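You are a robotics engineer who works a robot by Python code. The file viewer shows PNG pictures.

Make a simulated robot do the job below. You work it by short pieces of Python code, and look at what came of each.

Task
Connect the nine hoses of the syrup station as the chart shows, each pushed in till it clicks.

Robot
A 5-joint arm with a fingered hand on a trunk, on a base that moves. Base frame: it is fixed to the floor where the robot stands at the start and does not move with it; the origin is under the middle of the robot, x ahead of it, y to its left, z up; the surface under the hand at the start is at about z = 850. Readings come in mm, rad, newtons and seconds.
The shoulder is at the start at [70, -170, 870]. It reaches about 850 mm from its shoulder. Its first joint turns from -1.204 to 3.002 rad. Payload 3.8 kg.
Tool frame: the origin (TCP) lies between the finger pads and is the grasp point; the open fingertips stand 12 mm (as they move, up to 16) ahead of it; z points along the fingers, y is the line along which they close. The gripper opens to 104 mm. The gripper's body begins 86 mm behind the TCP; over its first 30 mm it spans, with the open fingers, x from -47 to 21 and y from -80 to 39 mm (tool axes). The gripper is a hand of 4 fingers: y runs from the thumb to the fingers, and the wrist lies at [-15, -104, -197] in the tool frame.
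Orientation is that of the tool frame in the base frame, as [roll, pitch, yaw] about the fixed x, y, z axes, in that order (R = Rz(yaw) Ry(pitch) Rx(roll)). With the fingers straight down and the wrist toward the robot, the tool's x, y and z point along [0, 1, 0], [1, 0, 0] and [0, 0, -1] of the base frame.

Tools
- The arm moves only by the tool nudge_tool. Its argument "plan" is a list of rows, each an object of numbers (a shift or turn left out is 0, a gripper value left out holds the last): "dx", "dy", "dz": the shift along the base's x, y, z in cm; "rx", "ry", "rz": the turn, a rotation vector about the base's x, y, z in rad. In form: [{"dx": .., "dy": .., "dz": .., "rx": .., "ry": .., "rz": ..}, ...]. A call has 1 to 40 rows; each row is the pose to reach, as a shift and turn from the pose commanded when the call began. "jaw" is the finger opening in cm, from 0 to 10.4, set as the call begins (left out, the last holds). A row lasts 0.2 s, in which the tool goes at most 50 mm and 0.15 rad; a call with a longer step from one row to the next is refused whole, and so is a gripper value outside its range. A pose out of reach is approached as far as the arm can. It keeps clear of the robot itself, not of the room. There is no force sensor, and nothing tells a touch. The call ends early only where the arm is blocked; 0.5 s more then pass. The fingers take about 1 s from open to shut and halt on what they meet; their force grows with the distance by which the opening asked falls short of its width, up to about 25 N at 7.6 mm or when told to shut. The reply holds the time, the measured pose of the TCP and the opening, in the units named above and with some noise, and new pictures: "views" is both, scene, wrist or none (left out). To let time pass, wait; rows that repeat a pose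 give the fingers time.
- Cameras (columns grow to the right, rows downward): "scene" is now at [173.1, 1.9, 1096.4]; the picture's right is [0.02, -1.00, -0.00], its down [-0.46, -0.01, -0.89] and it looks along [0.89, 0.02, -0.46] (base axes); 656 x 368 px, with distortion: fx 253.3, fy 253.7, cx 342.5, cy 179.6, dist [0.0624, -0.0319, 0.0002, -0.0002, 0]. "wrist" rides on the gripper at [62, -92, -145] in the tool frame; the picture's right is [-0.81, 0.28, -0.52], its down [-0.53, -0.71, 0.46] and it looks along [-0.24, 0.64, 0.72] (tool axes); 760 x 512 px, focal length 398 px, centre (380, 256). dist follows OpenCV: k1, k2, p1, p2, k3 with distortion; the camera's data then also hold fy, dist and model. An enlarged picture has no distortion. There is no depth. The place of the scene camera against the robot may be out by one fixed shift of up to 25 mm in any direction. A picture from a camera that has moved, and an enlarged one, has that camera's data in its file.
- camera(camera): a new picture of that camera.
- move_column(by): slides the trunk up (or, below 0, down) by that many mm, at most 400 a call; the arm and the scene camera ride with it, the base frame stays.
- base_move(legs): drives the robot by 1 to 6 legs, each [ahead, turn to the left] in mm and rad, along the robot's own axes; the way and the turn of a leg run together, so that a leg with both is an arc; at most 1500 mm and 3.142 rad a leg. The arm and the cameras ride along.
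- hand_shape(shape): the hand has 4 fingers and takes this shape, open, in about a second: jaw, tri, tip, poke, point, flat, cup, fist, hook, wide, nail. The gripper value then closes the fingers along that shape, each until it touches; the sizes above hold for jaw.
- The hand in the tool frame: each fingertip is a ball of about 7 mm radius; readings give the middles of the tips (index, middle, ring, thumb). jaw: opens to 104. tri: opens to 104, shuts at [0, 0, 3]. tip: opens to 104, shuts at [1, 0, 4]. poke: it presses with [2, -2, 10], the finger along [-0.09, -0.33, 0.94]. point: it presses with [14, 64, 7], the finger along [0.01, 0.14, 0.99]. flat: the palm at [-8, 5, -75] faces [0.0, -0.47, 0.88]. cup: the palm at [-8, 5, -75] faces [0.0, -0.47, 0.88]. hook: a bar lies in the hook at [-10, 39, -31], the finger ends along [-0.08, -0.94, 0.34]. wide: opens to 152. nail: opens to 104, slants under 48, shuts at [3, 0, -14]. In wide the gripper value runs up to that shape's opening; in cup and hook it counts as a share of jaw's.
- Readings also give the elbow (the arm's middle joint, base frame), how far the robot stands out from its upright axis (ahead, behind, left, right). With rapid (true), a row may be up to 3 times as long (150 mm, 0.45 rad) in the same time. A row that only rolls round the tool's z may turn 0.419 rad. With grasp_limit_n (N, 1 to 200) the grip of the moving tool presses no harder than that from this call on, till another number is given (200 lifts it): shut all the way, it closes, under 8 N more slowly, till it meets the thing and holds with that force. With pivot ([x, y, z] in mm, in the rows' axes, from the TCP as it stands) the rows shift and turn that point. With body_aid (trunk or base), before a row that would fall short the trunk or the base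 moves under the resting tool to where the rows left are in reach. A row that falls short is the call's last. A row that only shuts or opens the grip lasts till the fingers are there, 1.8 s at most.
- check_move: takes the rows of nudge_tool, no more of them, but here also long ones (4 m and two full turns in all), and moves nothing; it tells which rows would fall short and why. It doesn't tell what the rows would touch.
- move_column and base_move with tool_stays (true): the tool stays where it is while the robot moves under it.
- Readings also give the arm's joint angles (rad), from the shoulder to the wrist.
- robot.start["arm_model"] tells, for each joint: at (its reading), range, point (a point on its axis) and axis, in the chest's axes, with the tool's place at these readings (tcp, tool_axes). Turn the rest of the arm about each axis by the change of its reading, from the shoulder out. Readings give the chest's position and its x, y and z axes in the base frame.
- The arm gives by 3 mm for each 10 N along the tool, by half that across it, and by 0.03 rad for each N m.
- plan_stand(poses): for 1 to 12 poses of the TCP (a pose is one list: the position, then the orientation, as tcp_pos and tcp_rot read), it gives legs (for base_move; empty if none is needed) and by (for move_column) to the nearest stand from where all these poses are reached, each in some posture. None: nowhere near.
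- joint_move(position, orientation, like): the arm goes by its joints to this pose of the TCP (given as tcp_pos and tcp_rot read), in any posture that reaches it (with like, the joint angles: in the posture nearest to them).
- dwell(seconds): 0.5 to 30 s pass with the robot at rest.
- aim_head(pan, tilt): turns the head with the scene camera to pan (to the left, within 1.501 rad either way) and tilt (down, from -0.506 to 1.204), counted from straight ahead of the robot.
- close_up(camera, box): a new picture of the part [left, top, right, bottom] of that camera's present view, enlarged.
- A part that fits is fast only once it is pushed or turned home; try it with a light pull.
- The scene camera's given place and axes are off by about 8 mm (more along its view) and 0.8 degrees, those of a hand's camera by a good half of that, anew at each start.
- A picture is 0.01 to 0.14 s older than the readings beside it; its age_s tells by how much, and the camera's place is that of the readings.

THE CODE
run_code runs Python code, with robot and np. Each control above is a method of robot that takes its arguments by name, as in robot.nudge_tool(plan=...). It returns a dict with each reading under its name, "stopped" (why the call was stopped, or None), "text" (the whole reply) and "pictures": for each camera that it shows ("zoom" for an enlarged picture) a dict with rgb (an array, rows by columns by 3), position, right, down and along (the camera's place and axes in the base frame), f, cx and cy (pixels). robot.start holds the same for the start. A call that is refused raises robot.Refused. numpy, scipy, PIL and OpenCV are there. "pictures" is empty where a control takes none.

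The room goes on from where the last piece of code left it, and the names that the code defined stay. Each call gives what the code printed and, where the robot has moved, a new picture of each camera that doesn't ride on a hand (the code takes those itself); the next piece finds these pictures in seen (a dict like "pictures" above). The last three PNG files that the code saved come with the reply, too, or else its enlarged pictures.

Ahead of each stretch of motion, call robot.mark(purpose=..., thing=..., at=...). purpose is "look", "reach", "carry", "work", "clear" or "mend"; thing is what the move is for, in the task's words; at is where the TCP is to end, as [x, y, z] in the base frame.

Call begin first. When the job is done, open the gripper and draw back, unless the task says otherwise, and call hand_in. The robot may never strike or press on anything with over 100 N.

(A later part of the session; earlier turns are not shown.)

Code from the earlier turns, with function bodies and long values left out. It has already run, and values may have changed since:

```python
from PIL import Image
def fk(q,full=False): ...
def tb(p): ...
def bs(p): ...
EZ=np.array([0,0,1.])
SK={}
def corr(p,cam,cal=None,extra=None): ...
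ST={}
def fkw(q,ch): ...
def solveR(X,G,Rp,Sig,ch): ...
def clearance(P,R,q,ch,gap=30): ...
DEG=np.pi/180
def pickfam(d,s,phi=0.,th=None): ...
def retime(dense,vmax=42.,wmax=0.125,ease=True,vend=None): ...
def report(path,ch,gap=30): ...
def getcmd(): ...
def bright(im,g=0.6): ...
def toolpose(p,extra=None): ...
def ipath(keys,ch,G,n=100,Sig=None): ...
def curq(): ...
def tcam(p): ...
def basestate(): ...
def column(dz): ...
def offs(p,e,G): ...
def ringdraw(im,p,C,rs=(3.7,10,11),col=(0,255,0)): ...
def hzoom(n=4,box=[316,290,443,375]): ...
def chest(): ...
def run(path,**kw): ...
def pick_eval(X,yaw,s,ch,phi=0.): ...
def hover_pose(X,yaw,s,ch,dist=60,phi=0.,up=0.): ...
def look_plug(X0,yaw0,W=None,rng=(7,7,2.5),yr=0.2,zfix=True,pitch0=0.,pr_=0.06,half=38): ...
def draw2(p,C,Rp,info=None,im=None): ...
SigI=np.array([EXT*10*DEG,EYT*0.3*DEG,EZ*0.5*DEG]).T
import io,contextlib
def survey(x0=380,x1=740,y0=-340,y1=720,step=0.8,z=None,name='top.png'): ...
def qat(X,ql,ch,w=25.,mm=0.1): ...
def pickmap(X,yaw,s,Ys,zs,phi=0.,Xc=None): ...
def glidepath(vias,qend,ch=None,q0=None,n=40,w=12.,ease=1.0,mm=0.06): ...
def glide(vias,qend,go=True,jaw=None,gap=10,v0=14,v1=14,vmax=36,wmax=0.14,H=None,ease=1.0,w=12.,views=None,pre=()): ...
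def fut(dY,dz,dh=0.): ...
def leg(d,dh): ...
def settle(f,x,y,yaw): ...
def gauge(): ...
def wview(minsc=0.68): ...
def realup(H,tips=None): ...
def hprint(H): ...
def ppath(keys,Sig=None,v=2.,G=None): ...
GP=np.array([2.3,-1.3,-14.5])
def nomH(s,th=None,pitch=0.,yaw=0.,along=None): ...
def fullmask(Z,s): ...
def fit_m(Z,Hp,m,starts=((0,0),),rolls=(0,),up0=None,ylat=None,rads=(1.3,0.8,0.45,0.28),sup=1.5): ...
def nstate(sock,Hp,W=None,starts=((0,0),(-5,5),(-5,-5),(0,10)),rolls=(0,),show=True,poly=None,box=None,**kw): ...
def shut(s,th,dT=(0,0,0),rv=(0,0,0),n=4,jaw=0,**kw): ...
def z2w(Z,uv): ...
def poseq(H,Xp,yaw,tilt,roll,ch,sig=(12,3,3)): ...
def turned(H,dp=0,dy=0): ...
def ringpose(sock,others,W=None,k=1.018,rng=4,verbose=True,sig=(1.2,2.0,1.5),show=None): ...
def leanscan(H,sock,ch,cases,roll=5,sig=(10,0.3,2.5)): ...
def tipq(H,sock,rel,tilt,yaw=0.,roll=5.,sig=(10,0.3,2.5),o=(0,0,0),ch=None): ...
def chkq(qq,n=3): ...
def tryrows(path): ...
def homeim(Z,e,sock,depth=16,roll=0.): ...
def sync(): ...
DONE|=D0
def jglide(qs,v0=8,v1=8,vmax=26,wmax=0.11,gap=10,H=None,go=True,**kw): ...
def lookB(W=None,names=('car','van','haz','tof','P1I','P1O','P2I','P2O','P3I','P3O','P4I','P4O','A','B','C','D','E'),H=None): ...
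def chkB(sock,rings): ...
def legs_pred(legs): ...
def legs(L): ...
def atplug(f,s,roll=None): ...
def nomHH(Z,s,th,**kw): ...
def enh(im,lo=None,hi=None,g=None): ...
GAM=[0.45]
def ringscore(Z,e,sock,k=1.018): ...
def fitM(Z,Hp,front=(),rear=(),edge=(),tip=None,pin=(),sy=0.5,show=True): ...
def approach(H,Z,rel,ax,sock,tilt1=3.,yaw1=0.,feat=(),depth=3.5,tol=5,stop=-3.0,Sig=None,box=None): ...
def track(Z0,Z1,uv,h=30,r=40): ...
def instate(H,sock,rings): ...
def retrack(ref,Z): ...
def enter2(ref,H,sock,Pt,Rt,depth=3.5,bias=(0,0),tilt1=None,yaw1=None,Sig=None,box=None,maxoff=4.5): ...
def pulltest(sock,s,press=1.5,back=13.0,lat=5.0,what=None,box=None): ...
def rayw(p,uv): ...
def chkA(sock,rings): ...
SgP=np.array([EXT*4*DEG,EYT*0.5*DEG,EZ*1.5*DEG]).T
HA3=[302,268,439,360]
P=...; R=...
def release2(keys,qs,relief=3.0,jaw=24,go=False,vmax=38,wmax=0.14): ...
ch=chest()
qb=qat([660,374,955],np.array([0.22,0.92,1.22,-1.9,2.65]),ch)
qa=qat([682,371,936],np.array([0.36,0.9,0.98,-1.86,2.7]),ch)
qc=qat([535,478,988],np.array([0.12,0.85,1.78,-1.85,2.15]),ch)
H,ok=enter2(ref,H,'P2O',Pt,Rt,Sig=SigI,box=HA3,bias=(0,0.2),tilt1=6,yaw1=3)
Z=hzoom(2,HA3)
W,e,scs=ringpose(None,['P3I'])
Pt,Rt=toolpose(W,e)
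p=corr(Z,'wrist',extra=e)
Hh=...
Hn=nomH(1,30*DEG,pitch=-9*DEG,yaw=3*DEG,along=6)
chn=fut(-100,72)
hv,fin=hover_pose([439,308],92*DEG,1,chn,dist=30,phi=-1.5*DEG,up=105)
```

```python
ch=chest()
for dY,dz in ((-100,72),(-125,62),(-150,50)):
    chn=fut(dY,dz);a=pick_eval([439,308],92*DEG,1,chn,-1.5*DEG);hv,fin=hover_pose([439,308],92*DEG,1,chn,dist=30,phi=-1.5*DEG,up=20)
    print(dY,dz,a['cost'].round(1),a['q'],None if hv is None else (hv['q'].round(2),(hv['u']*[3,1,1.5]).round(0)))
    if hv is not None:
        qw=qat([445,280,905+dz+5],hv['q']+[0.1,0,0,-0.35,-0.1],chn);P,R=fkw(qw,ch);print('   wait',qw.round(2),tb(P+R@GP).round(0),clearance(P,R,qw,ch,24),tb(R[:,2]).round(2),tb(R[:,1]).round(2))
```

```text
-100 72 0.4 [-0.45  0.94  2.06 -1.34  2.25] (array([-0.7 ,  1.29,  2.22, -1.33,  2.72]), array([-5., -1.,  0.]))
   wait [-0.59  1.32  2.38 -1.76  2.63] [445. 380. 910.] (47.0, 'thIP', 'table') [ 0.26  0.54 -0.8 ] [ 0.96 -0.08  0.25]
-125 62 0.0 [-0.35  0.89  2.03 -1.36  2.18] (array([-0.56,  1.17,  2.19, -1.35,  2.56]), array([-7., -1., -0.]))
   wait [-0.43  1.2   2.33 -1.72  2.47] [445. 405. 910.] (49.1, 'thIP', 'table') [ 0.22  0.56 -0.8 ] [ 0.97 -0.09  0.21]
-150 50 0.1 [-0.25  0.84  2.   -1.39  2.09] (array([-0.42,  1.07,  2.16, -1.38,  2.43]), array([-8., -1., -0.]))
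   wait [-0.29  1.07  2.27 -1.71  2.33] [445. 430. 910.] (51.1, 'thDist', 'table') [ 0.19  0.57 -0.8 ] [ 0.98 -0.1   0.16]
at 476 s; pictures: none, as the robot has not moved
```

```python
dY,dz=-125,62;chn=fut(dY,dz);hv,fin=hover_pose([439,308],92*DEG,1,chn,dist=30,phi=-1.5*DEG,up=20)
qw=qat([445,283,915+dz],hv['q']+[0.1,0,0,-0.35,-0.1],chn)
qa=qat([672,482,922],np.array([0.8,0.82,0.85,-1.75,2.68]),ch);qb=qat([625,474,947],np.array([0.52,0.86,1.33,-1.9,2.6]),ch);qc=qat([530,445,962],np.array([0.1,0.95,1.9,-1.9,2.5]),ch)
print(qa.round(2),qb.round(2),qc.round(2))
pth=release2([(-11,-4,15)],[qa,qb,qc,qw])
def elbowz(q,ch):
    pts=fk(q,True)[2];return tb(ch[0]+ch[1]@pts[2]).round(0),tb(ch[0]+ch[1]@pts[3]).round(0)
for p_ in pth[::3]:print(elbowz(p_['q'],ch))
```

```text
[ 0.81  0.84  0.85 -1.78  2.68] [ 0.47  0.89  1.41 -1.91  2.6 ] [-0.01  1.04  2.03 -1.91  2.5 ]
rows 14 min clear (24.4, 'thBase', 'bootvan') min margin 0.10
   [710. 488. 896.] [ 0.89  0.85  0.59 -1.5   2.71] theta 32 (-4.0, 'ringKn', 'bootP2O')
   [707. 486. 901.] [ 0.88  0.85  0.63 -1.53  2.72] theta 32 (-0.6, 'ringKn', 'bootP2O')
   [695. 483. 913.] [ 0.85  0.85  0.73 -1.64  2.73] theta 32 (7.6, 'thBase', 'bootvan')
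   [671. 482. 923.] [ 0.8   0.84  0.86 -1.78  2.68] theta 30 (24.4, 'thBase', 'bootvan')
   [659. 483. 934.] [ 0.72  0.84  1.02 -1.84  2.65] theta 31 (38.5, 'thMP', 'bootvan')
   [648. 479. 940.] [ 0.63  0.86  1.17 -1.88  2.63] theta 32 (48.4, 'idxDIP', 'bootP2O')
   [634. 475. 944.] [ 0.52  0.88  1.32 -1.9   2.61] theta 32 (58.5, 'idxDIP', 'bootP2O')
   [617. 474. 949.] [ 0.42  0.9   1.48 -1.91  2.59] theta 32 (69.3, 'idxDIP', 'bootP2O')
   [599. 472. 957.] [ 0.32  0.92  1.63 -1.91  2.57] theta 32 (84.2, 'idxDIP', 'bootP2O')
   [578. 467. 963.] [ 0.22  0.96  1.77 -1.91  2.54] theta 31 (88.8, 'elbow', 'table')
   [556. 460. 966.] [ 0.12  1.    1.9  -1.91  2.52] theta 29 (93.1, 'elbow', 'table')
   [533. 448. 963.] [ 0.01  1.04  2.02 -1.91  2.51] theta 27 (100.2, 'elbow', 'table')
   [512. 436. 954.] [-0.1   1.08  2.12 -1.89  2.49] theta 25 (94.0, 'ringKn', 'table')
   [492. 428. 944.] [-0.21  1.12  2.2  -1.85  2.48] theta 21 (84.0, 'thIP', 'table')
   [470. 420. 932.] [-0.31  1.16  2.26 -1.79  2.47] theta 18 (70.9, 'thIP', 'table')
   [450. 411. 918.] [-0.4   1.19  2.32 -1.74  2.47] theta 14 (57.4, 'thIP', 'table')
   [445. 408. 915.] [-0.43  1.2   2.33 -1.72  2.47] theta 13 (53.8, 'thIP', 'table')
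every row is in reach
(array([ 404.,  286., 1070.]), array([ 592.,  500., 1070.]))
(array([ 405.,  280., 1062.]), array([ 578.,  505., 1086.]))
(array([ 407.,  246., 1026.]), array([ 511.,  501., 1099.]))
(array([ 421.,  184., 1003.]), array([ 433.,  457., 1085.]))
(array([ 443.,  123., 1016.]), array([ 360.,  391., 1067.]))
(array([ 461.,   79., 1049.]), array([ 316.,  324., 1038.]))
at 476 s; pictures: scene
```

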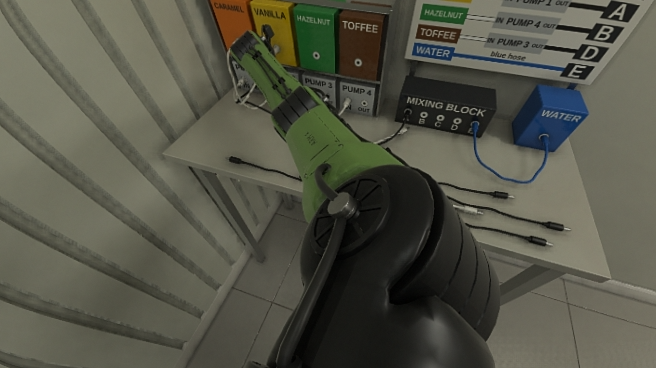

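```python
qa=qat([668,481,917],np.array([0.78,0.82,0.88,-1.75,2.68]),ch)
with contextlib.redirect_stdout(io.StringIO()) as so:pth=release2([(-14,-4,11)],[qa,qb,qc,qw])
print('\n'.join(so.getvalue().split('\n')[:7]))
THING='white hose plug to PUMP 3 IN'
robot.mark(purpose='reach',thing=THING,at=[float(v) for v in fkw(qw,chn)[0]])
r=run(pth,jaw=24)
if r is not None:
    column(dz);T=survey(name='top0.png');leg(dY,0);sync()
    W,e=wview(0.62);Image.fromarray(bright(W['rgb'])).save('w.png');T=survey()
```

```text
rows 14 min clear (26.2, 'midKn', 'bootP2O') min margin 0.10
   [710. 488. 896.] [ 0.89  0.85  0.59 -1.5   2.71] theta 32 (-4.0, 'ringKn', 'bootP2O')
   [706. 486. 899.] [ 0.88  0.84  0.63 -1.54  2.73] theta 32 (-1.4, 'ringKn', 'bootP2O')
   [692. 483. 909.] [ 0.83  0.84  0.74 -1.65  2.74] theta 32 (10.8, 'midKn', 'bootP2O')
   [668. 481. 917.] [ 0.78  0.83  0.88 -1.79  2.68] theta 30 (26.2, 'midKn', 'bootP2O')
   [656. 482. 928.] [ 0.7   0.84  1.03 -1.84  2.65] theta 31 (37.1, 'idxDIP', 'bootP2O')
   [645. 478. 937.] [ 0.61  0.86  1.19 -1.88  2.63] theta 32 (47.9, 'idxDIP', 'bootP2O')
t 480.3 tcp [451.2 415.4 903.1] err [1.6 0.9 0.9] [-5. -3. -3.] gap 25.2 trunk+0 stopped: None
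   push 0 N, side lean 0.1
t 481.6 chest z 1251.1 tcp [450.5 414.9 964.1] tcp-cmd (array([-0.1,  0.6, -1.2]), array([-1.,  1., -1.])) None
survey rings 2 [-0.7 -2.2 -1.9  0.5 -0.5  0.4] pixel->table: X=740-0.8*v, Y=720-0.8*u
t 483.4 base [ -15.974 -102.8      0.   ] tcp [452.5 289.5 963.7] tcp-cmd (array([ 3.1,  0.4, -1.6]), array([-1.,  1., -1.])) gap 25.2 None
cmd drift [ 1.3 -0.2 -0.3]
W148  haz:0.80(0.8,-2.0) tof:0.78(0.4,-1.8) P3I:0.85(1.0,-2.0)
W148 rings 3 extra [-0.1 -1.6 -0.9  0.6 -0.2  1. ] cost 1.5
survey rings 3 [-0.2 -1.6 -2.   1.1 -0.4  0.2] pixel->table: X=740-0.8*v, Y=720-0.8*u
at 483 s; pictures: scene, top0.png, w.png, top.png
```

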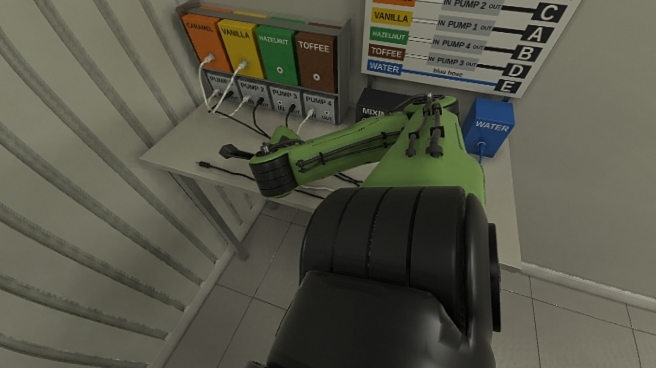

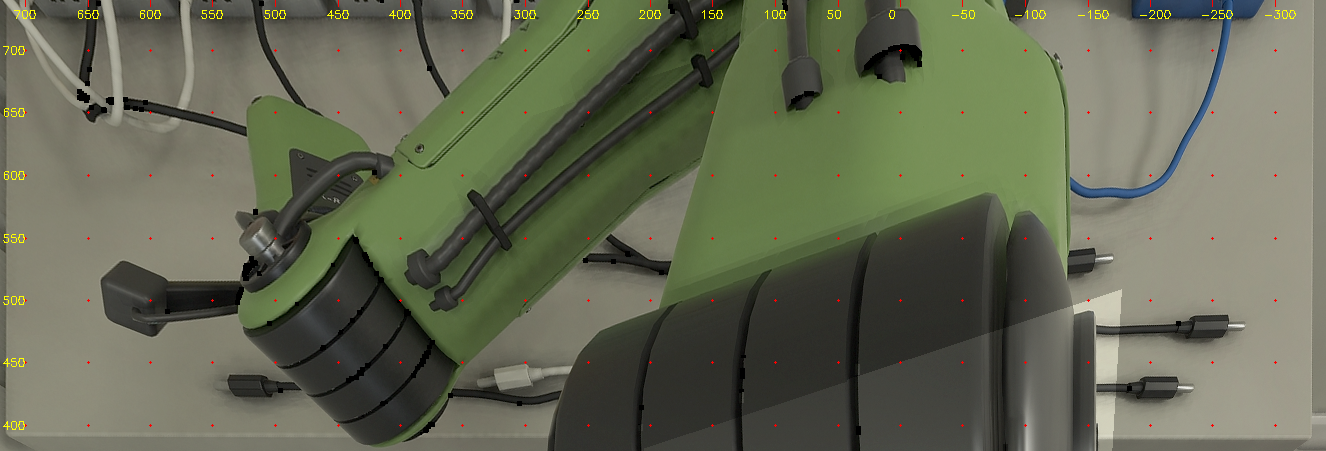

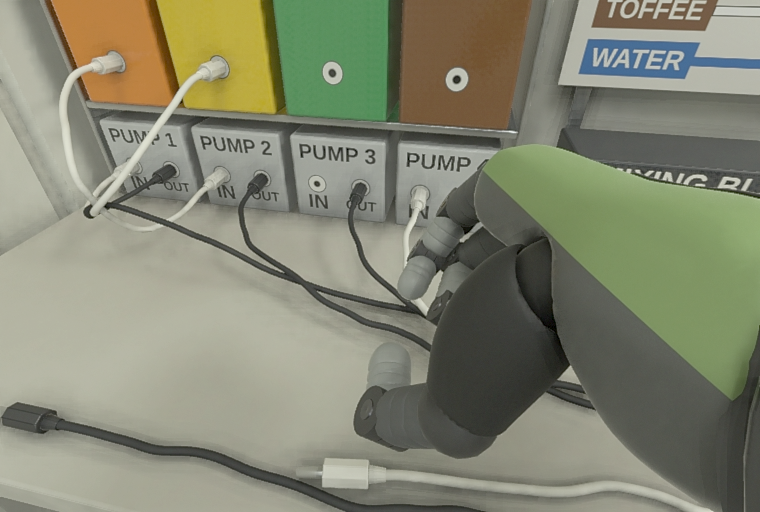

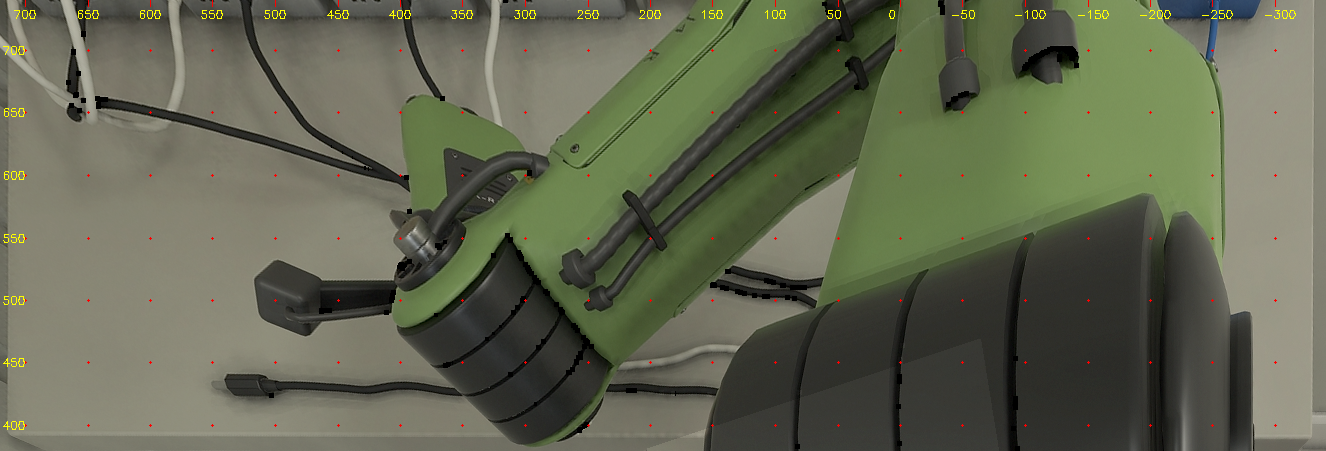

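```python
GAM[0]=0.8
f=look_plug([439,308],101*DEG,W=W)
pw=f['pw']
for uv in [(280,479),(310,492),(340,505),(365,510)]:
    o,d=rayw(pw,uv);X=tb(o+d*(853.5-o[2])/d[2]);dd=tb(f['R'][:,0]);l=np.cross([0,0,1],dd);print(X.round(0),'along %.0f left %.0f'%((X-f['X'])@dd,(X-f['X'])@l))
Image.fromarray(f['im']).save('w.png')
print(tb(offs(f['W'],f['e'],GP)[0]))
```

```text
W150  haz:0.80(0.8,-2.0) P3I:0.85(1.0,-2.0)
W150 rings 2 extra [ 0.1 -1.6 -1.   0.3 -0.3  1. ] cost 1.4
plug at [437.2 307.5 858.6] yaw 98.7 pitch -1.4 roll 22.8 score 1.53
[429. 346. 854.] along 39 left 3
[425. 326. 854.] along 20 left 9
[422. 307. 854.] along 2 left 15
[422. 293. 854.] along -12 left 17
[ 0.507 -0.377  0.298]
at 483 s; pictures: w.png
```

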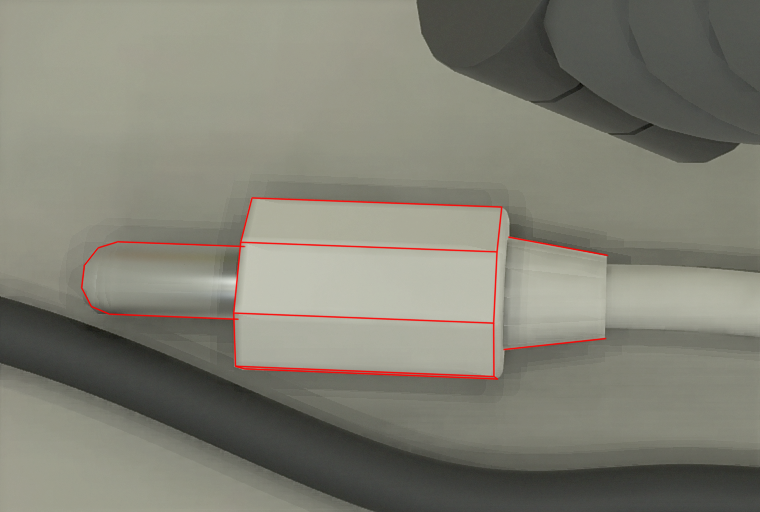

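```python
settle(f,437.2,307.5,98.7*DEG)
o,_=offs(f['W'],f['e'],GP);d=f['R'][:,0];lw=np.cross(d,EZ);ch=chest();Pc,Rc=getcmd()
d2=bs([np.cos(95*DEG),np.sin(95*DEG),0]);fam=pickfam(d2,1,-1.5*DEG,31*DEG);X=f['C']-d*4.5-o
pts=[X+EZ*30-d*10,X+EZ*9+lw*1,X+EZ*7.3+lw*10,X+EZ*6.0+lw*24,X+EZ*0.6+lw*21-d*1.5]
ks=[solveR(x,GP,*fam,ch) for x in pts];print([ (k['u']*[3,1,1.5]).round(1).tolist() for k in ks])
d1=glidepath([],ks[0]['q'],ch,n=16)
for d_ in d1:d_['v']=28
path=retime(d1,wmax=0.12,ease=False)
for a,b,v in zip(ks,ks[1:],(12,6,7,3.5)):
    path+=retime(ipath([(a['X'],a['R']),(b['X'],b['R'])],ch,GP,n=8,Sig=fam[1]),vmax=v,ease=False)
report(path,ch,22);print([tb(p_['P']+p_['R']@GP).round(0).tolist() for p_ in path])
robot.mark(purpose='reach',thing=THING,at=[float(v) for v in path[-1]['P']])
run(path,jaw=22);th=np.arcsin(path[-1]['R'][:,2]@d2)
f=look_plug([457,310],96*DEG,rng=(6,6,1.5),yr=0.22);settle(f,*f['X'][:2],f['yaw'])
W,e=atplug(f,1)
```

```text
[[-3.8, -0.6, -0.1], [-1.1, -0.2, -0.1], [-1.8, -0.4, -0.2], [-3.1, -0.5, -0.2], [-2.1, -0.4, -0.1]]
rows 13 min clear (4.3, 'thDist', 'table') min margin 0.23
[[444.0, 285.0, 955.0], [443.0, 288.0, 933.0], [441.0, 291.0, 911.0], [439.0, 294.0, 888.0], [439.0, 299.0, 878.0], [438.0, 304.0, 867.0], [443.0, 304.0, 866.0], [447.0, 305.0, 866.0], [452.0, 306.0, 865.0], [456.0, 306.0, 865.0], [461.0, 307.0, 864.0], [460.0, 306.0, 862.0], [458.0, 305.0, 859.0]]
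t 486.5 tcp [457.3 309.6 846.5] err [-2.2 -1.6  1.1] [2. 1. 1.] gap 21.7 trunk+0 stopped: None
   push 2 N, side lean -0.5
W151  P4O:0.79(0.0,0.0)
W151 rings 1 extra [ 1.1 -1.1 -1.  -0.   0.3 -0.3] cost 0.0
plug at [452.1 305.2 858. ] yaw 87.3 pitch 2.1 roll 11.5 score 0.53
W152  P4O:0.80(1.4,-0.4)
W152 rings 1 extra [ 0.2 -1.4 -1.8  0.2 -0.8 -0.2] cost 0.2
tips rel plug (along,left,z): [[1.8, -21.9, 0.5], [-2.7, 12.2, 2.7]]
tips [[2.6, 17.4, -13.1], [4.4, -16.9, -15.8]] gap 21.7
at 489 s; pictures: scene, w.png
```

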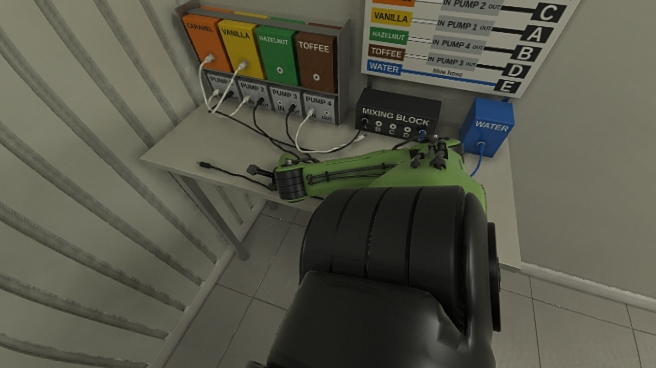

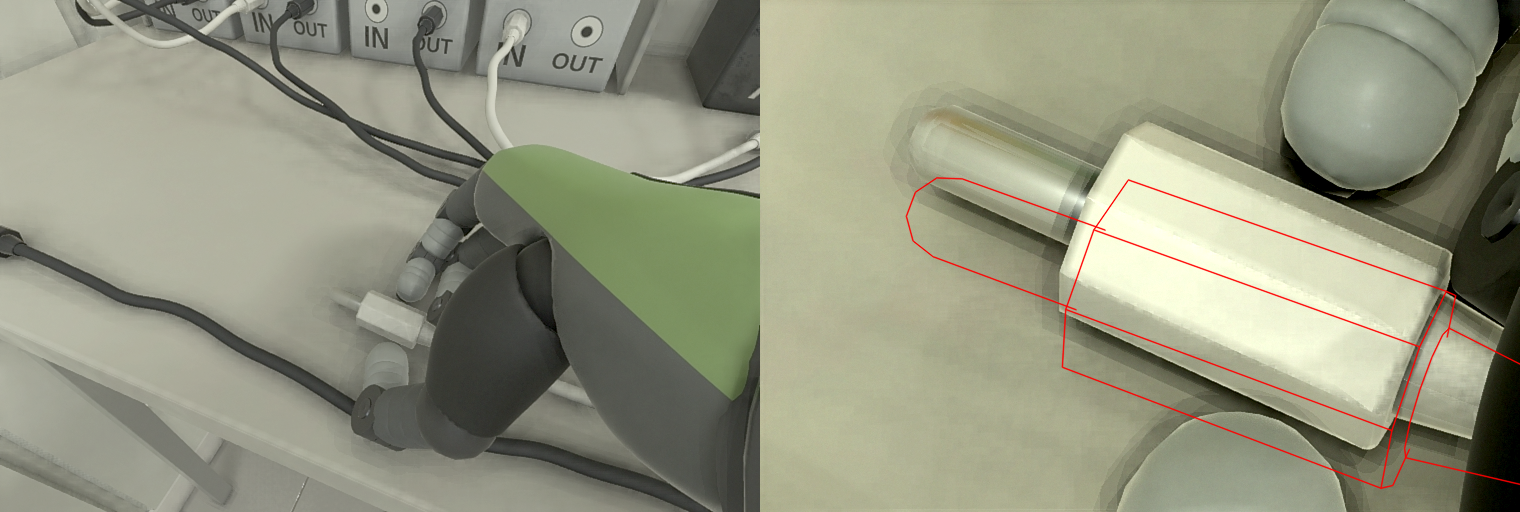

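```python
f=look_plug([455.5,305.5],81*DEG,rng=(2.5,2,1.5),yr=0.08);settle(f,*f['X'][:2],f['yaw'])
W,e=atplug(f,1)
print(pick_eval(f['X'],f['yaw'],1,chest(),-1.5*DEG))
```

```text
W153  P4O:0.80(1.4,-0.4)
W153 rings 1 extra [ 0.2 -1.4 -1.8  0.2 -0.8 -0.2] cost 0.2
plug at [455.2 306.5 859.9] yaw 83.8 pitch 2.0 roll 40.7 score 0.70
W154  P4O:0.80(1.4,-0.4)
W154 rings 1 extra [ 0.2 -1.4 -1.8  0.2 -0.8 -0.2] cost 0.2
tips rel plug (along,left,z): [[1.4, -18.8, 0.5], [-5.1, 14.9, 2.7]]
tips [[2.6, 17.4, -13.1], [4.4, -16.9, -15.8]] gap 21.7
{'cost': np.float64(0.46297933265194396), 'th': np.float64(28.5), 'dev': array([1.5, 0.4, 0.3]), 'q': array([-0.27,  0.84,  1.99, -1.48,  2.18]), 'cl': (4.6, 'thDist', 'table')}
at 489 s; pictures: w.png
```

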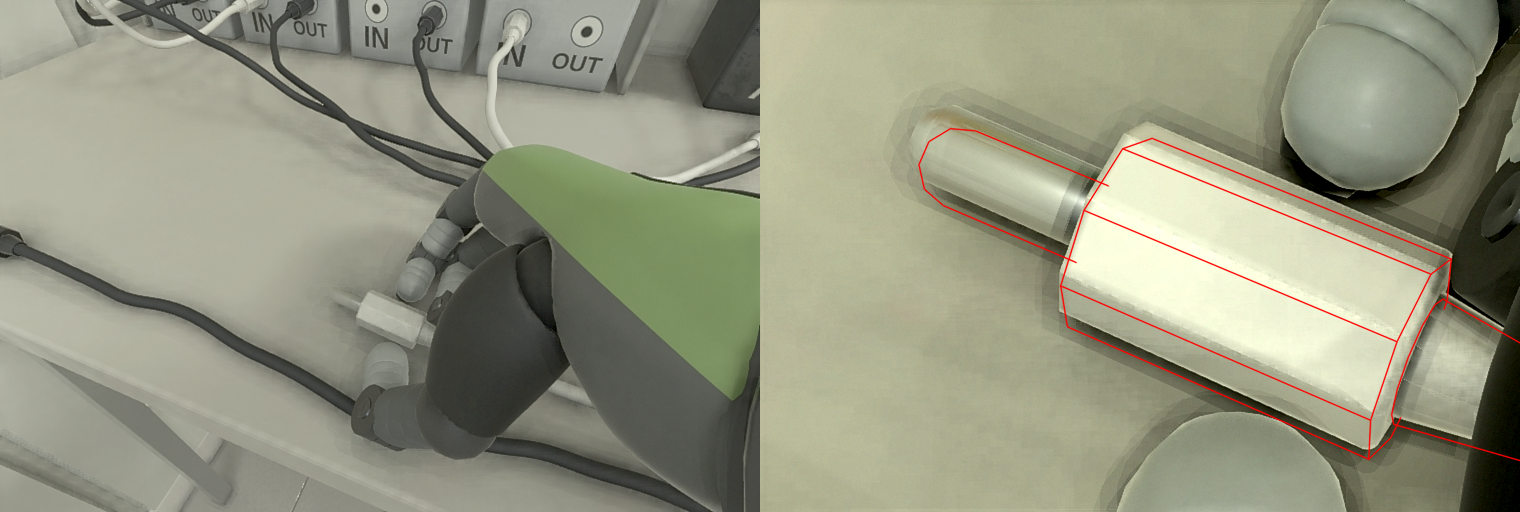

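```python
run(ppath([((0.5,-2.0,1.2),(0,0,-6),4),((1.0,-4.2,-0.5),(0,0,-11),4)],Sig=SgP))
W,e=atplug(f,1)
```

```text
rows 5 u [-1.37  0.67  0.66] q [-0.27  0.85  1.98 -1.47  2.16] (4.2, 'thDist', 'table')
t 491.1 tcp [454.9 305.  844.7] err [-6.6 -0.4  0.3] [2. 7. 7.] gap 21.9 trunk+0 stopped: None
   push 10 N, side lean -1.8
W155  P4O:0.80(0.2,-0.6)
W155 rings 1 extra [-0.8 -0.6 -0.8  0.3  0.1  0.2] cost 0.4
tips rel plug (along,left,z): [[-5.2, -19.1, -0.1], [-8.1, 18.0, 0.4]]
tips [[2.2, 19.2, -12.5], [1.3, -18.0, -14.8]] gap 21.9
at 491 s; pictures: scene, w.png
```

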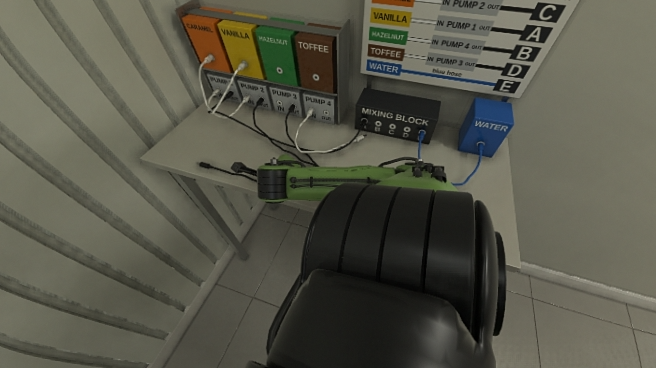

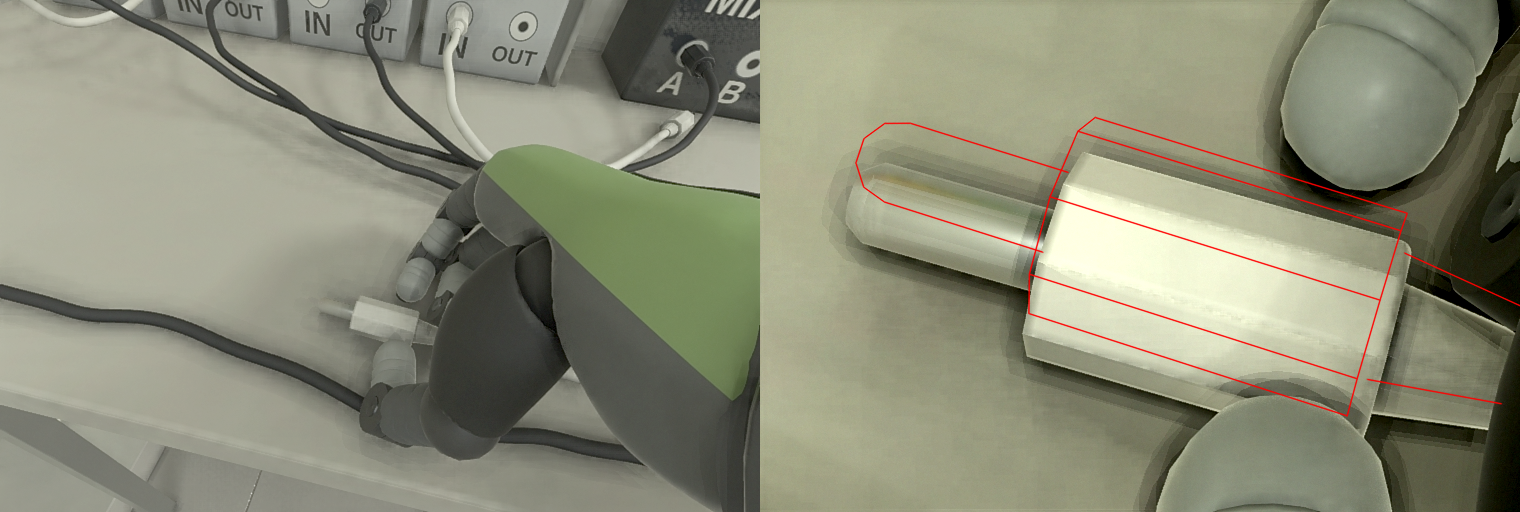

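```python
Z=shut(1,th,dT=(-5.0,0.3,0.3))
H=fit_m(Z,nomHH(Z,1,th),fullmask(Z,1),starts=((0,0),(-5,5),(-5,-5)),rolls=(0,15,30));hprint(H);realup(H)
Image.fromarray(np.hstack([draw2(tcam(Z),H['C'],H['R'],H['info'],im=enh(Z['rgb'])),enh(Z['rgb'])])).save('w.png')
```

```text
u [-1.3 -0.   0.1]
t 492.5 tcp [453.7 307.5 845.7] err [-2.8  2.1  1.1] [-2.  3. -1.] gap 9.1 trunk+0 stopped: None
   push 3 N, side lean -0.3
tips [[3.7, 10.4, -14.0], [2.8, -14.5, -16.3]] gap 9.1
merits [np.float64(17.0), np.float64(17.0), np.float64(8.0), np.float64(7.9), np.float64(6.1), np.float64(5.7)]
in hand: along,side,up [6.2  0.53 1.4 ] pitch,yaw,roll [-8.1 -0.3  4.8] merit 17.0 tip [34.5 -1.7 -0. ]
tips rel. plug (along, side, up): index [ -4.8 -12.3  -0.4] thumb [-6.7 12.6  1.3]
at 492 s; pictures: scene, w.png
```

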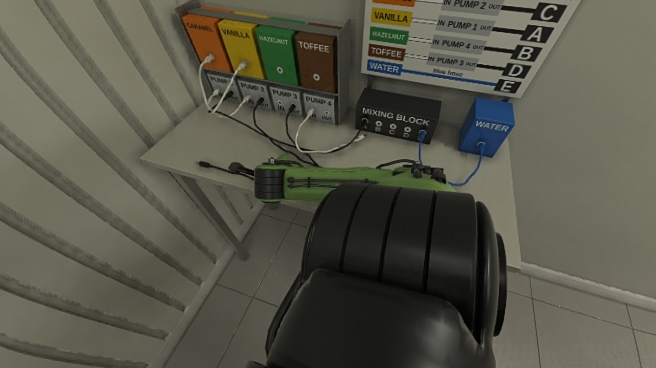

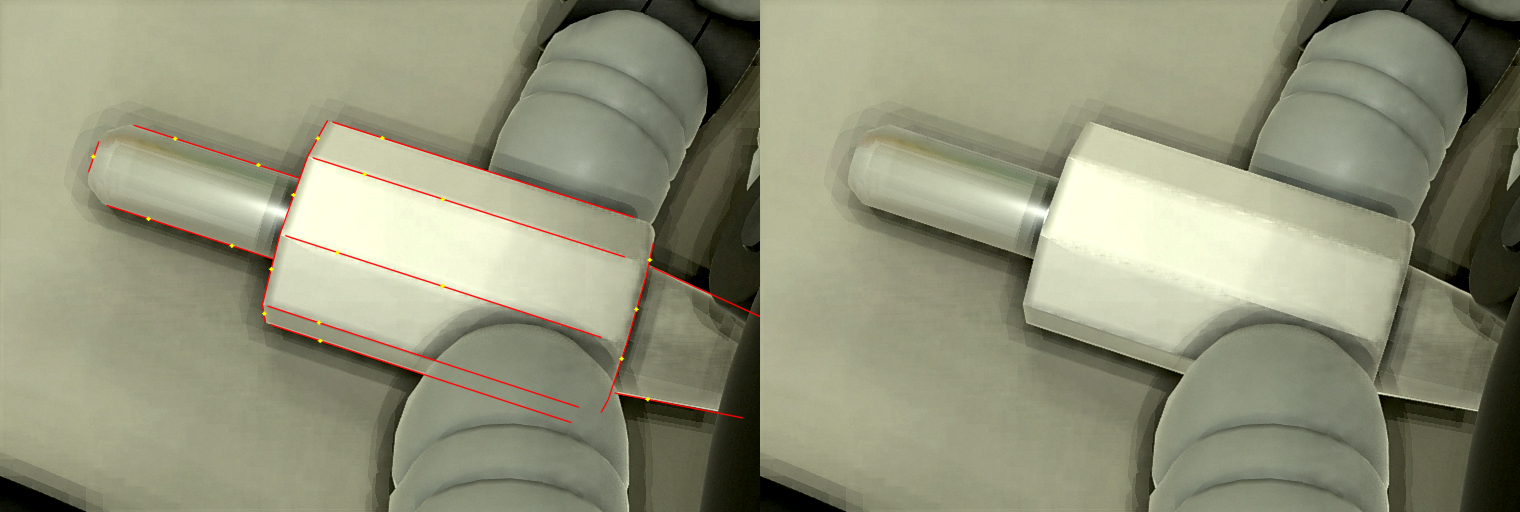

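```python
Hn=turned(H,-2,3);ch=chest();chn=fut(185,0)
print(leanscan(Hn,'P3I',chn,[(-10,6),(3,5),(17,8),(23,8)],roll=5))
ql=poseq(Hn,[476,302,912],82,8,0,ch,sig=(8,6,6))
p1=glide([(458,302,880)],ql['q'],go=False,H=Hn,v0=8,v1=10,vmax=24,wmax=0.10)
robot.mark(purpose='carry',thing=THING,at=[float(v) for v in fkw(ql['q'],chn)[0]])
r=run(p1);gauge()
if r is not None and ST['gap']>6.5:
    leg(185,0);sync();gauge()
    Z=hzoom(1,HA3);W,e=wview(0.62)
    H=fit_m(Z,H,fullmask(Z,1),starts=((0,0),(-5,0),(-10,0),(-5,5)),rolls=(0,));hprint(H);realup(H)
    Image.fromarray(np.hstack([bright(W['rgb']),draw2(tcam(Z),H['C'],H['R'],H['info'],im=enh(Z['rgb']))])).save('w.png')
```

```text
r  3 y-0.0 q3 0.74 m 0.18 cl 10 | r  5 y-0.0 q3 0.65 m 0.25 cl 11 | r  7 y 0.0 q3 0.65 m 0.31 cl  9 | r  8 y 0.1 q3 0.61 m 0.32 cl  6
[476, 302, 912] roll -5 tilt 9 yaw 81 [-0.25  0.95  2.06 -1.63  2.3 ] m 0.38 (56.4, 'thDist', 'table')
rows 4 min clear (22.2, 'thDist', 'table') min margin 0.38
   [454. 301. 862.] [-0.26  0.84  1.99 -1.51  2.14] [0.04 1.   0.06] [ 1.   -0.09  0.04]
   [465. 302. 897.] [-0.26  0.91  2.05 -1.59  2.25] [0.11 0.99 0.13] [ 0.98 -0.17  0.07]
   [476. 302. 912.] [-0.25  0.95  2.06 -1.63  2.3 ] [0.15 0.98 0.16] [ 0.97 -0.21  0.09]
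t 494.0 tcp [479.6 306.3 897.8] err [-0.1 -0.9 -1. ] [3. 1. 1.] gap 7.9 trunk+0 stopped: None
   push -0 N, side lean -0.1
tips [[4.4, 10.3, -12.6], [2.2, -13.7, -16.0]] gap 7.9
t 495.6 base [-17.859  79.15   -0.001] tcp [480.7 488.1 898. ] tcp-cmd (array([ 0.7, -2.2,  1. ]), array([ 3.,  0., -2.])) gap 7.9 None
cmd drift [ 0.7 -0.9  0.7]
tips [[4.4, 10.3, -12.6], [2.2, -13.7, -16.0]] gap 7.9
W156  P3I:0.83(0.0,1.2) P4O:0.85(0.2,0.8)
W156 rings 2 extra [-1.3  0.3 -0.5 -0.6  0.7 -0.9] cost 0.4
merits [np.float64(14.4), np.float64(13.7), np.float64(5.1), np.float64(3.0)]
in hand: along,side,up [6.22 0.35 0.81] pitch,yaw,roll [-8.2  1.3  4.2] merit 14.4 tip [34.2 -2.3  0.4]
tips rel. plug (along, side, up): index [ -3.8 -11.9  -0.7] thumb [-6.7 12.2  1.4]
at 496 s; pictures: scene, w.png
```

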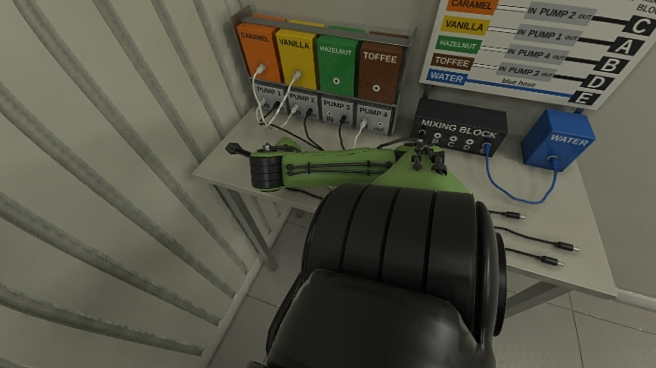

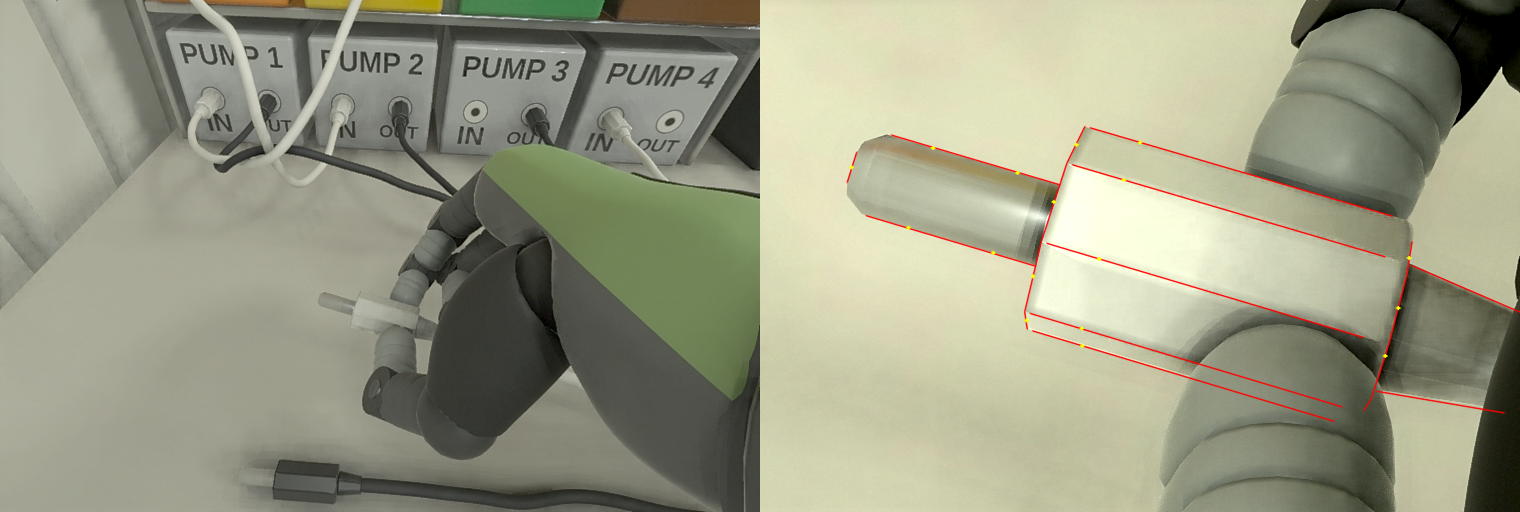

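```python
Hn=turned(H,-1,3)
q=tipq(Hn,'P3I',(-9,0,0.8),6,roll=4,o=(0.3,-1.8,0.5))
p1=glide([(515,465,942),(580,438,948),(642,424,921)],q['q'],go=False,H=Hn,v0=10,v1=6,vmax=26,wmax=0.10);print(tryrows(p1))
```

```text
tip (-9, 0, 0.8) roll 5 tilt 6.0 yaw 0.0 theta 30 [ 0.59  0.87  0.73 -1.81  2.72] m 0.20 (9.5, 'cam', 'bootvan')
rows 18 min clear (9.5, 'cam', 'bootvan') min margin 0.06
   [481. 482. 915.] [-0.25  0.96  2.07 -1.66  2.32] [0.15 0.98 0.14] [ 0.97 -0.24  0.1 ]
   [504. 471. 937.] [-0.19  0.97  2.05 -1.82  2.39] [0.32 0.93 0.16] [ 0.9  -0.41  0.13]
   [528. 459. 944.] [-0.11  0.96  1.97 -1.94  2.44] [0.49 0.85 0.17] [ 0.8  -0.58  0.13]
   [572. 441. 947.] [-0.11  1.    1.85 -1.95  2.56] [0.61 0.76 0.23] [ 0.69 -0.71  0.16]
   [608. 431. 940.] [-0.04  0.99  1.68 -1.95  2.64] [0.74 0.62 0.27] [ 0.55 -0.83  0.13]
   [634. 426. 925.] [ 0.09  0.94  1.48 -1.95  2.67] [0.85 0.46 0.26] [ 0.39 -0.92  0.08]
   [652. 424. 915.] [ 0.25  0.9   1.25 -1.95  2.69] [0.93 0.29 0.22] [ 0.22 -0.98  0.03]
   [663. 423. 909.] [ 0.43  0.87  1.01 -1.95  2.68] [0.98 0.13 0.13] [ 0.06 -1.   -0.01]
   [678. 422. 898.] [ 0.56  0.87  0.79 -1.86  2.71] [0.99 0.02 0.1 ] [-0.05 -1.   -0.06]
   [685. 422. 893.] [ 0.59  0.87  0.73 -1.81  2.72] [0.99 0.   0.1 ] [-0.06 -0.99 -0.09]
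every row is in reach
at 496 s; pictures: scene
```

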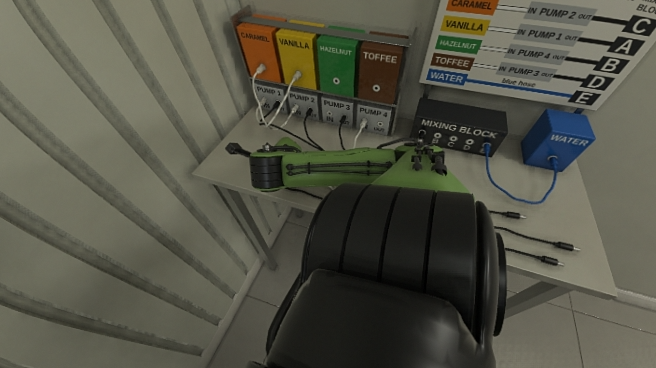

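```python
robot.mark(purpose='carry',thing=THING,at=[float(v) for v in q['P']])
run(p1);gauge()
s=nstate('P3I',Hn,starts=((0,0),(-5,0),(5,0),(0,-5)),rolls=(0,-12,12),box=HA3)
W2,e2,scs=ringpose('P3I',['P4O']);Pt,Rt=toolpose(W2,e2);print(tb(Pt+Rt@s['H']['tip']-SK['P3I']).round(1))
```

```text
t 499.6 tcp [690.5 423.4 876.9] err [ 0.1  1.8 -1.9] [4. 2. 1.] gap 7.8 trunk+0 stopped: None
   push -1 N, side lean 0.1
tips [[4.4, 10.3, -12.6], [2.2, -13.7, -16.0]] gap 7.8
merits [np.float64(9.9), np.float64(9.9), np.float64(9.9), np.float64(9.9), np.float64(9.6), np.float64(9.3)]
in hand: along,side,up [6.34 0.45 0.84] pitch,yaw,roll [-7.7  2.   3.6] merit 9.9 tip [34.3 -2.7  0.7]
tips rel. plug (along, side, up): index [ -4.1 -11.9  -0.7] thumb [-6.7 12.2  1.3]
tip rel socket [-9.6 -1.5 -1.2] yaw -2.2 tilt 4.2 tool-cmd [-0.6 -1.9 -0.5] rings ['P3I'] extra [-1.2 -0.4  0.5 -0.  -0.9  0.8]
ring offset [-0.43  1.35 -0.74] {'P3I': 0.35, 'P4O': -0.03}
[-9.5 -1.8 -1.3]
at 500 s; pictures: scene, w.png
```

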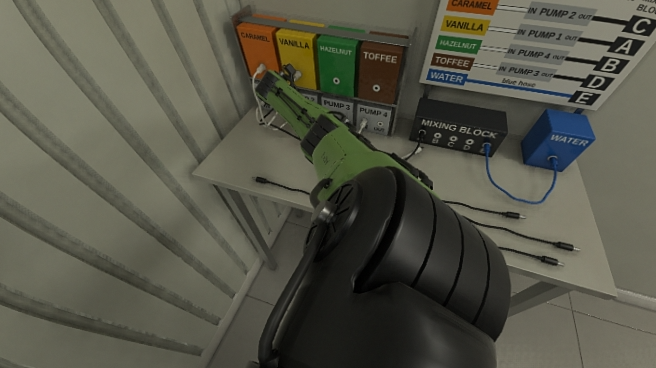

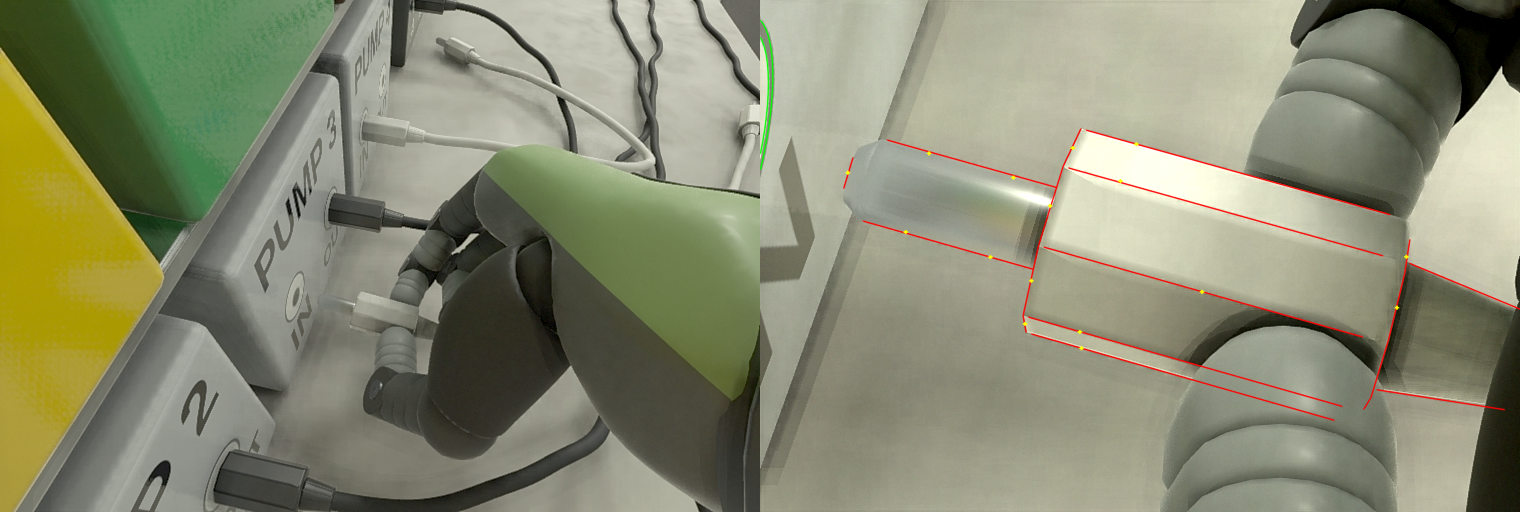

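```python
H=s['H'];dT=np.array([-4.0,0,0.2])-np.array([-9.5,-1.7,-1.25]);rv=(0,0,1.0)
run(ppath([(dT*[0.6,1,1],rv,3.5),(dT,rv,3.0)],G=H['tip'],Sig=SigI));gauge()
s=nstate('P3I',H,starts=((0,0),(-3,0),(3,0)),box=HA3)
W2,e2,scs=ringpose('P3I',[]);Pt,Rt=toolpose(W2,e2);print(tb(Pt+Rt@s['H']['tip']-SK['P3I']).round(1))
```

```text
rows 3 u [0.07 0.   0.  ] q [ 0.6   0.87  0.71 -1.78  2.71] (10.7, 'cam', 'bootvan')
t 500.8 tcp [696.5 424.5 880.5] err [0.6 1.4 0.3] [-1.  2.  3.] gap 7.8 trunk+0 stopped: None
   push 0 N, side lean 0.0
tips [[4.4, 10.3, -12.6], [2.2, -13.7, -16.0]] gap 7.8
merits [np.float64(13.1), np.float64(13.1), np.float64(13.1)]
in hand: along,side,up [6.37 0.45 0.83] pitch,yaw,roll [-8.3  2.1  3.6] merit 13.1 tip [34.4 -2.8  0.4]
tips rel. plug (along, side, up): index [ -4.2 -11.9  -0.7] thumb [-6.7 12.2  1.4]
tip rel socket [-3.5  1.6  1.9] yaw -0.9 tilt 4.8 tool-cmd [ 0.  -0.7  0.8] rings ['P3I'] extra [-1.3 -1.  -0.9  0.1 -0.8  0.8]
ring offset [-0.54  1.42 -0.77] {'P3I': 0.32}
[-3.3  1.2  1.7]
at 501 s; pictures: scene, w.png
```

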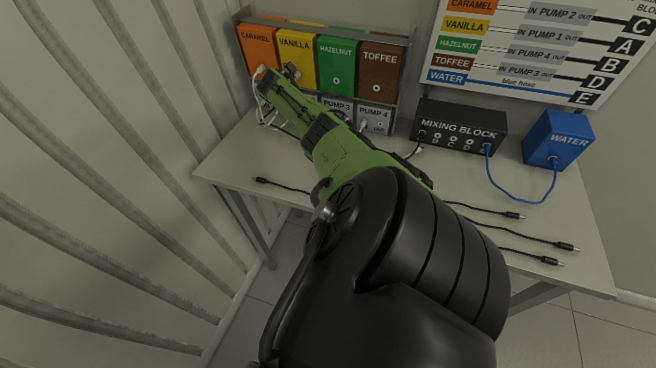

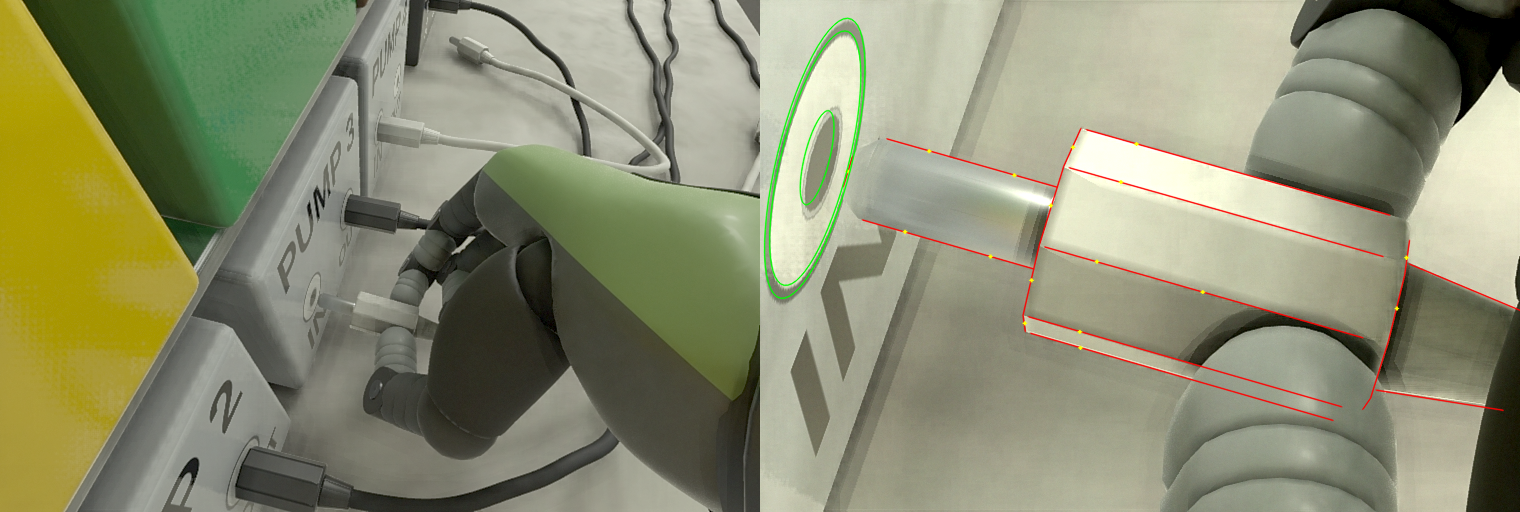

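```python
H=s['H'];ref=dict(Z=s['Z'],front=[(321,129),(307,166),(283,246),(264,316),(266,332)],edge=[(400,152),(470,173),(340,356),(400,375)],pin=[(150,146),(270,180),(130,228),(250,262)])
H,ok=enter2(ref,H,'P3I',Pt,Rt,Sig=SigI,box=HA3,bias=(0.2,0.4))
Z,W,e=instate(H,'P3I',['P3I'])
```

```text
tip [-3.3  1.2  1.7] axis [-0.9  4.7]
rows 4 u [0.08 0.   0.  ] q [ 0.62  0.88  0.67 -1.74  2.7 ] (11.0, 'idxPIP', 'bootP3O')
t 502.0 tcp [702.4 423.3 879.2] err [-0.3  1.1  0.3] [-1. -2.  5.] gap 7.8 trunk+0 stopped: None
   push 2 N, side lean 0.0
tips [[4.4, 10.3, -12.6], [1.7, -12.9, -15.3]] gap 7.8
lean [-0.2   0.02]
ring offset [-0.14  0.38 -0.2 ] {'P3I': 0.28}
tip [3.4 0.  2. ] axis [-0.8  5. ] GP [-31.9   0.3  -1.1] tool-cmd [ 0.2 -1.4  2.1] theta 30
at 502 s; pictures: scene, w.png
```

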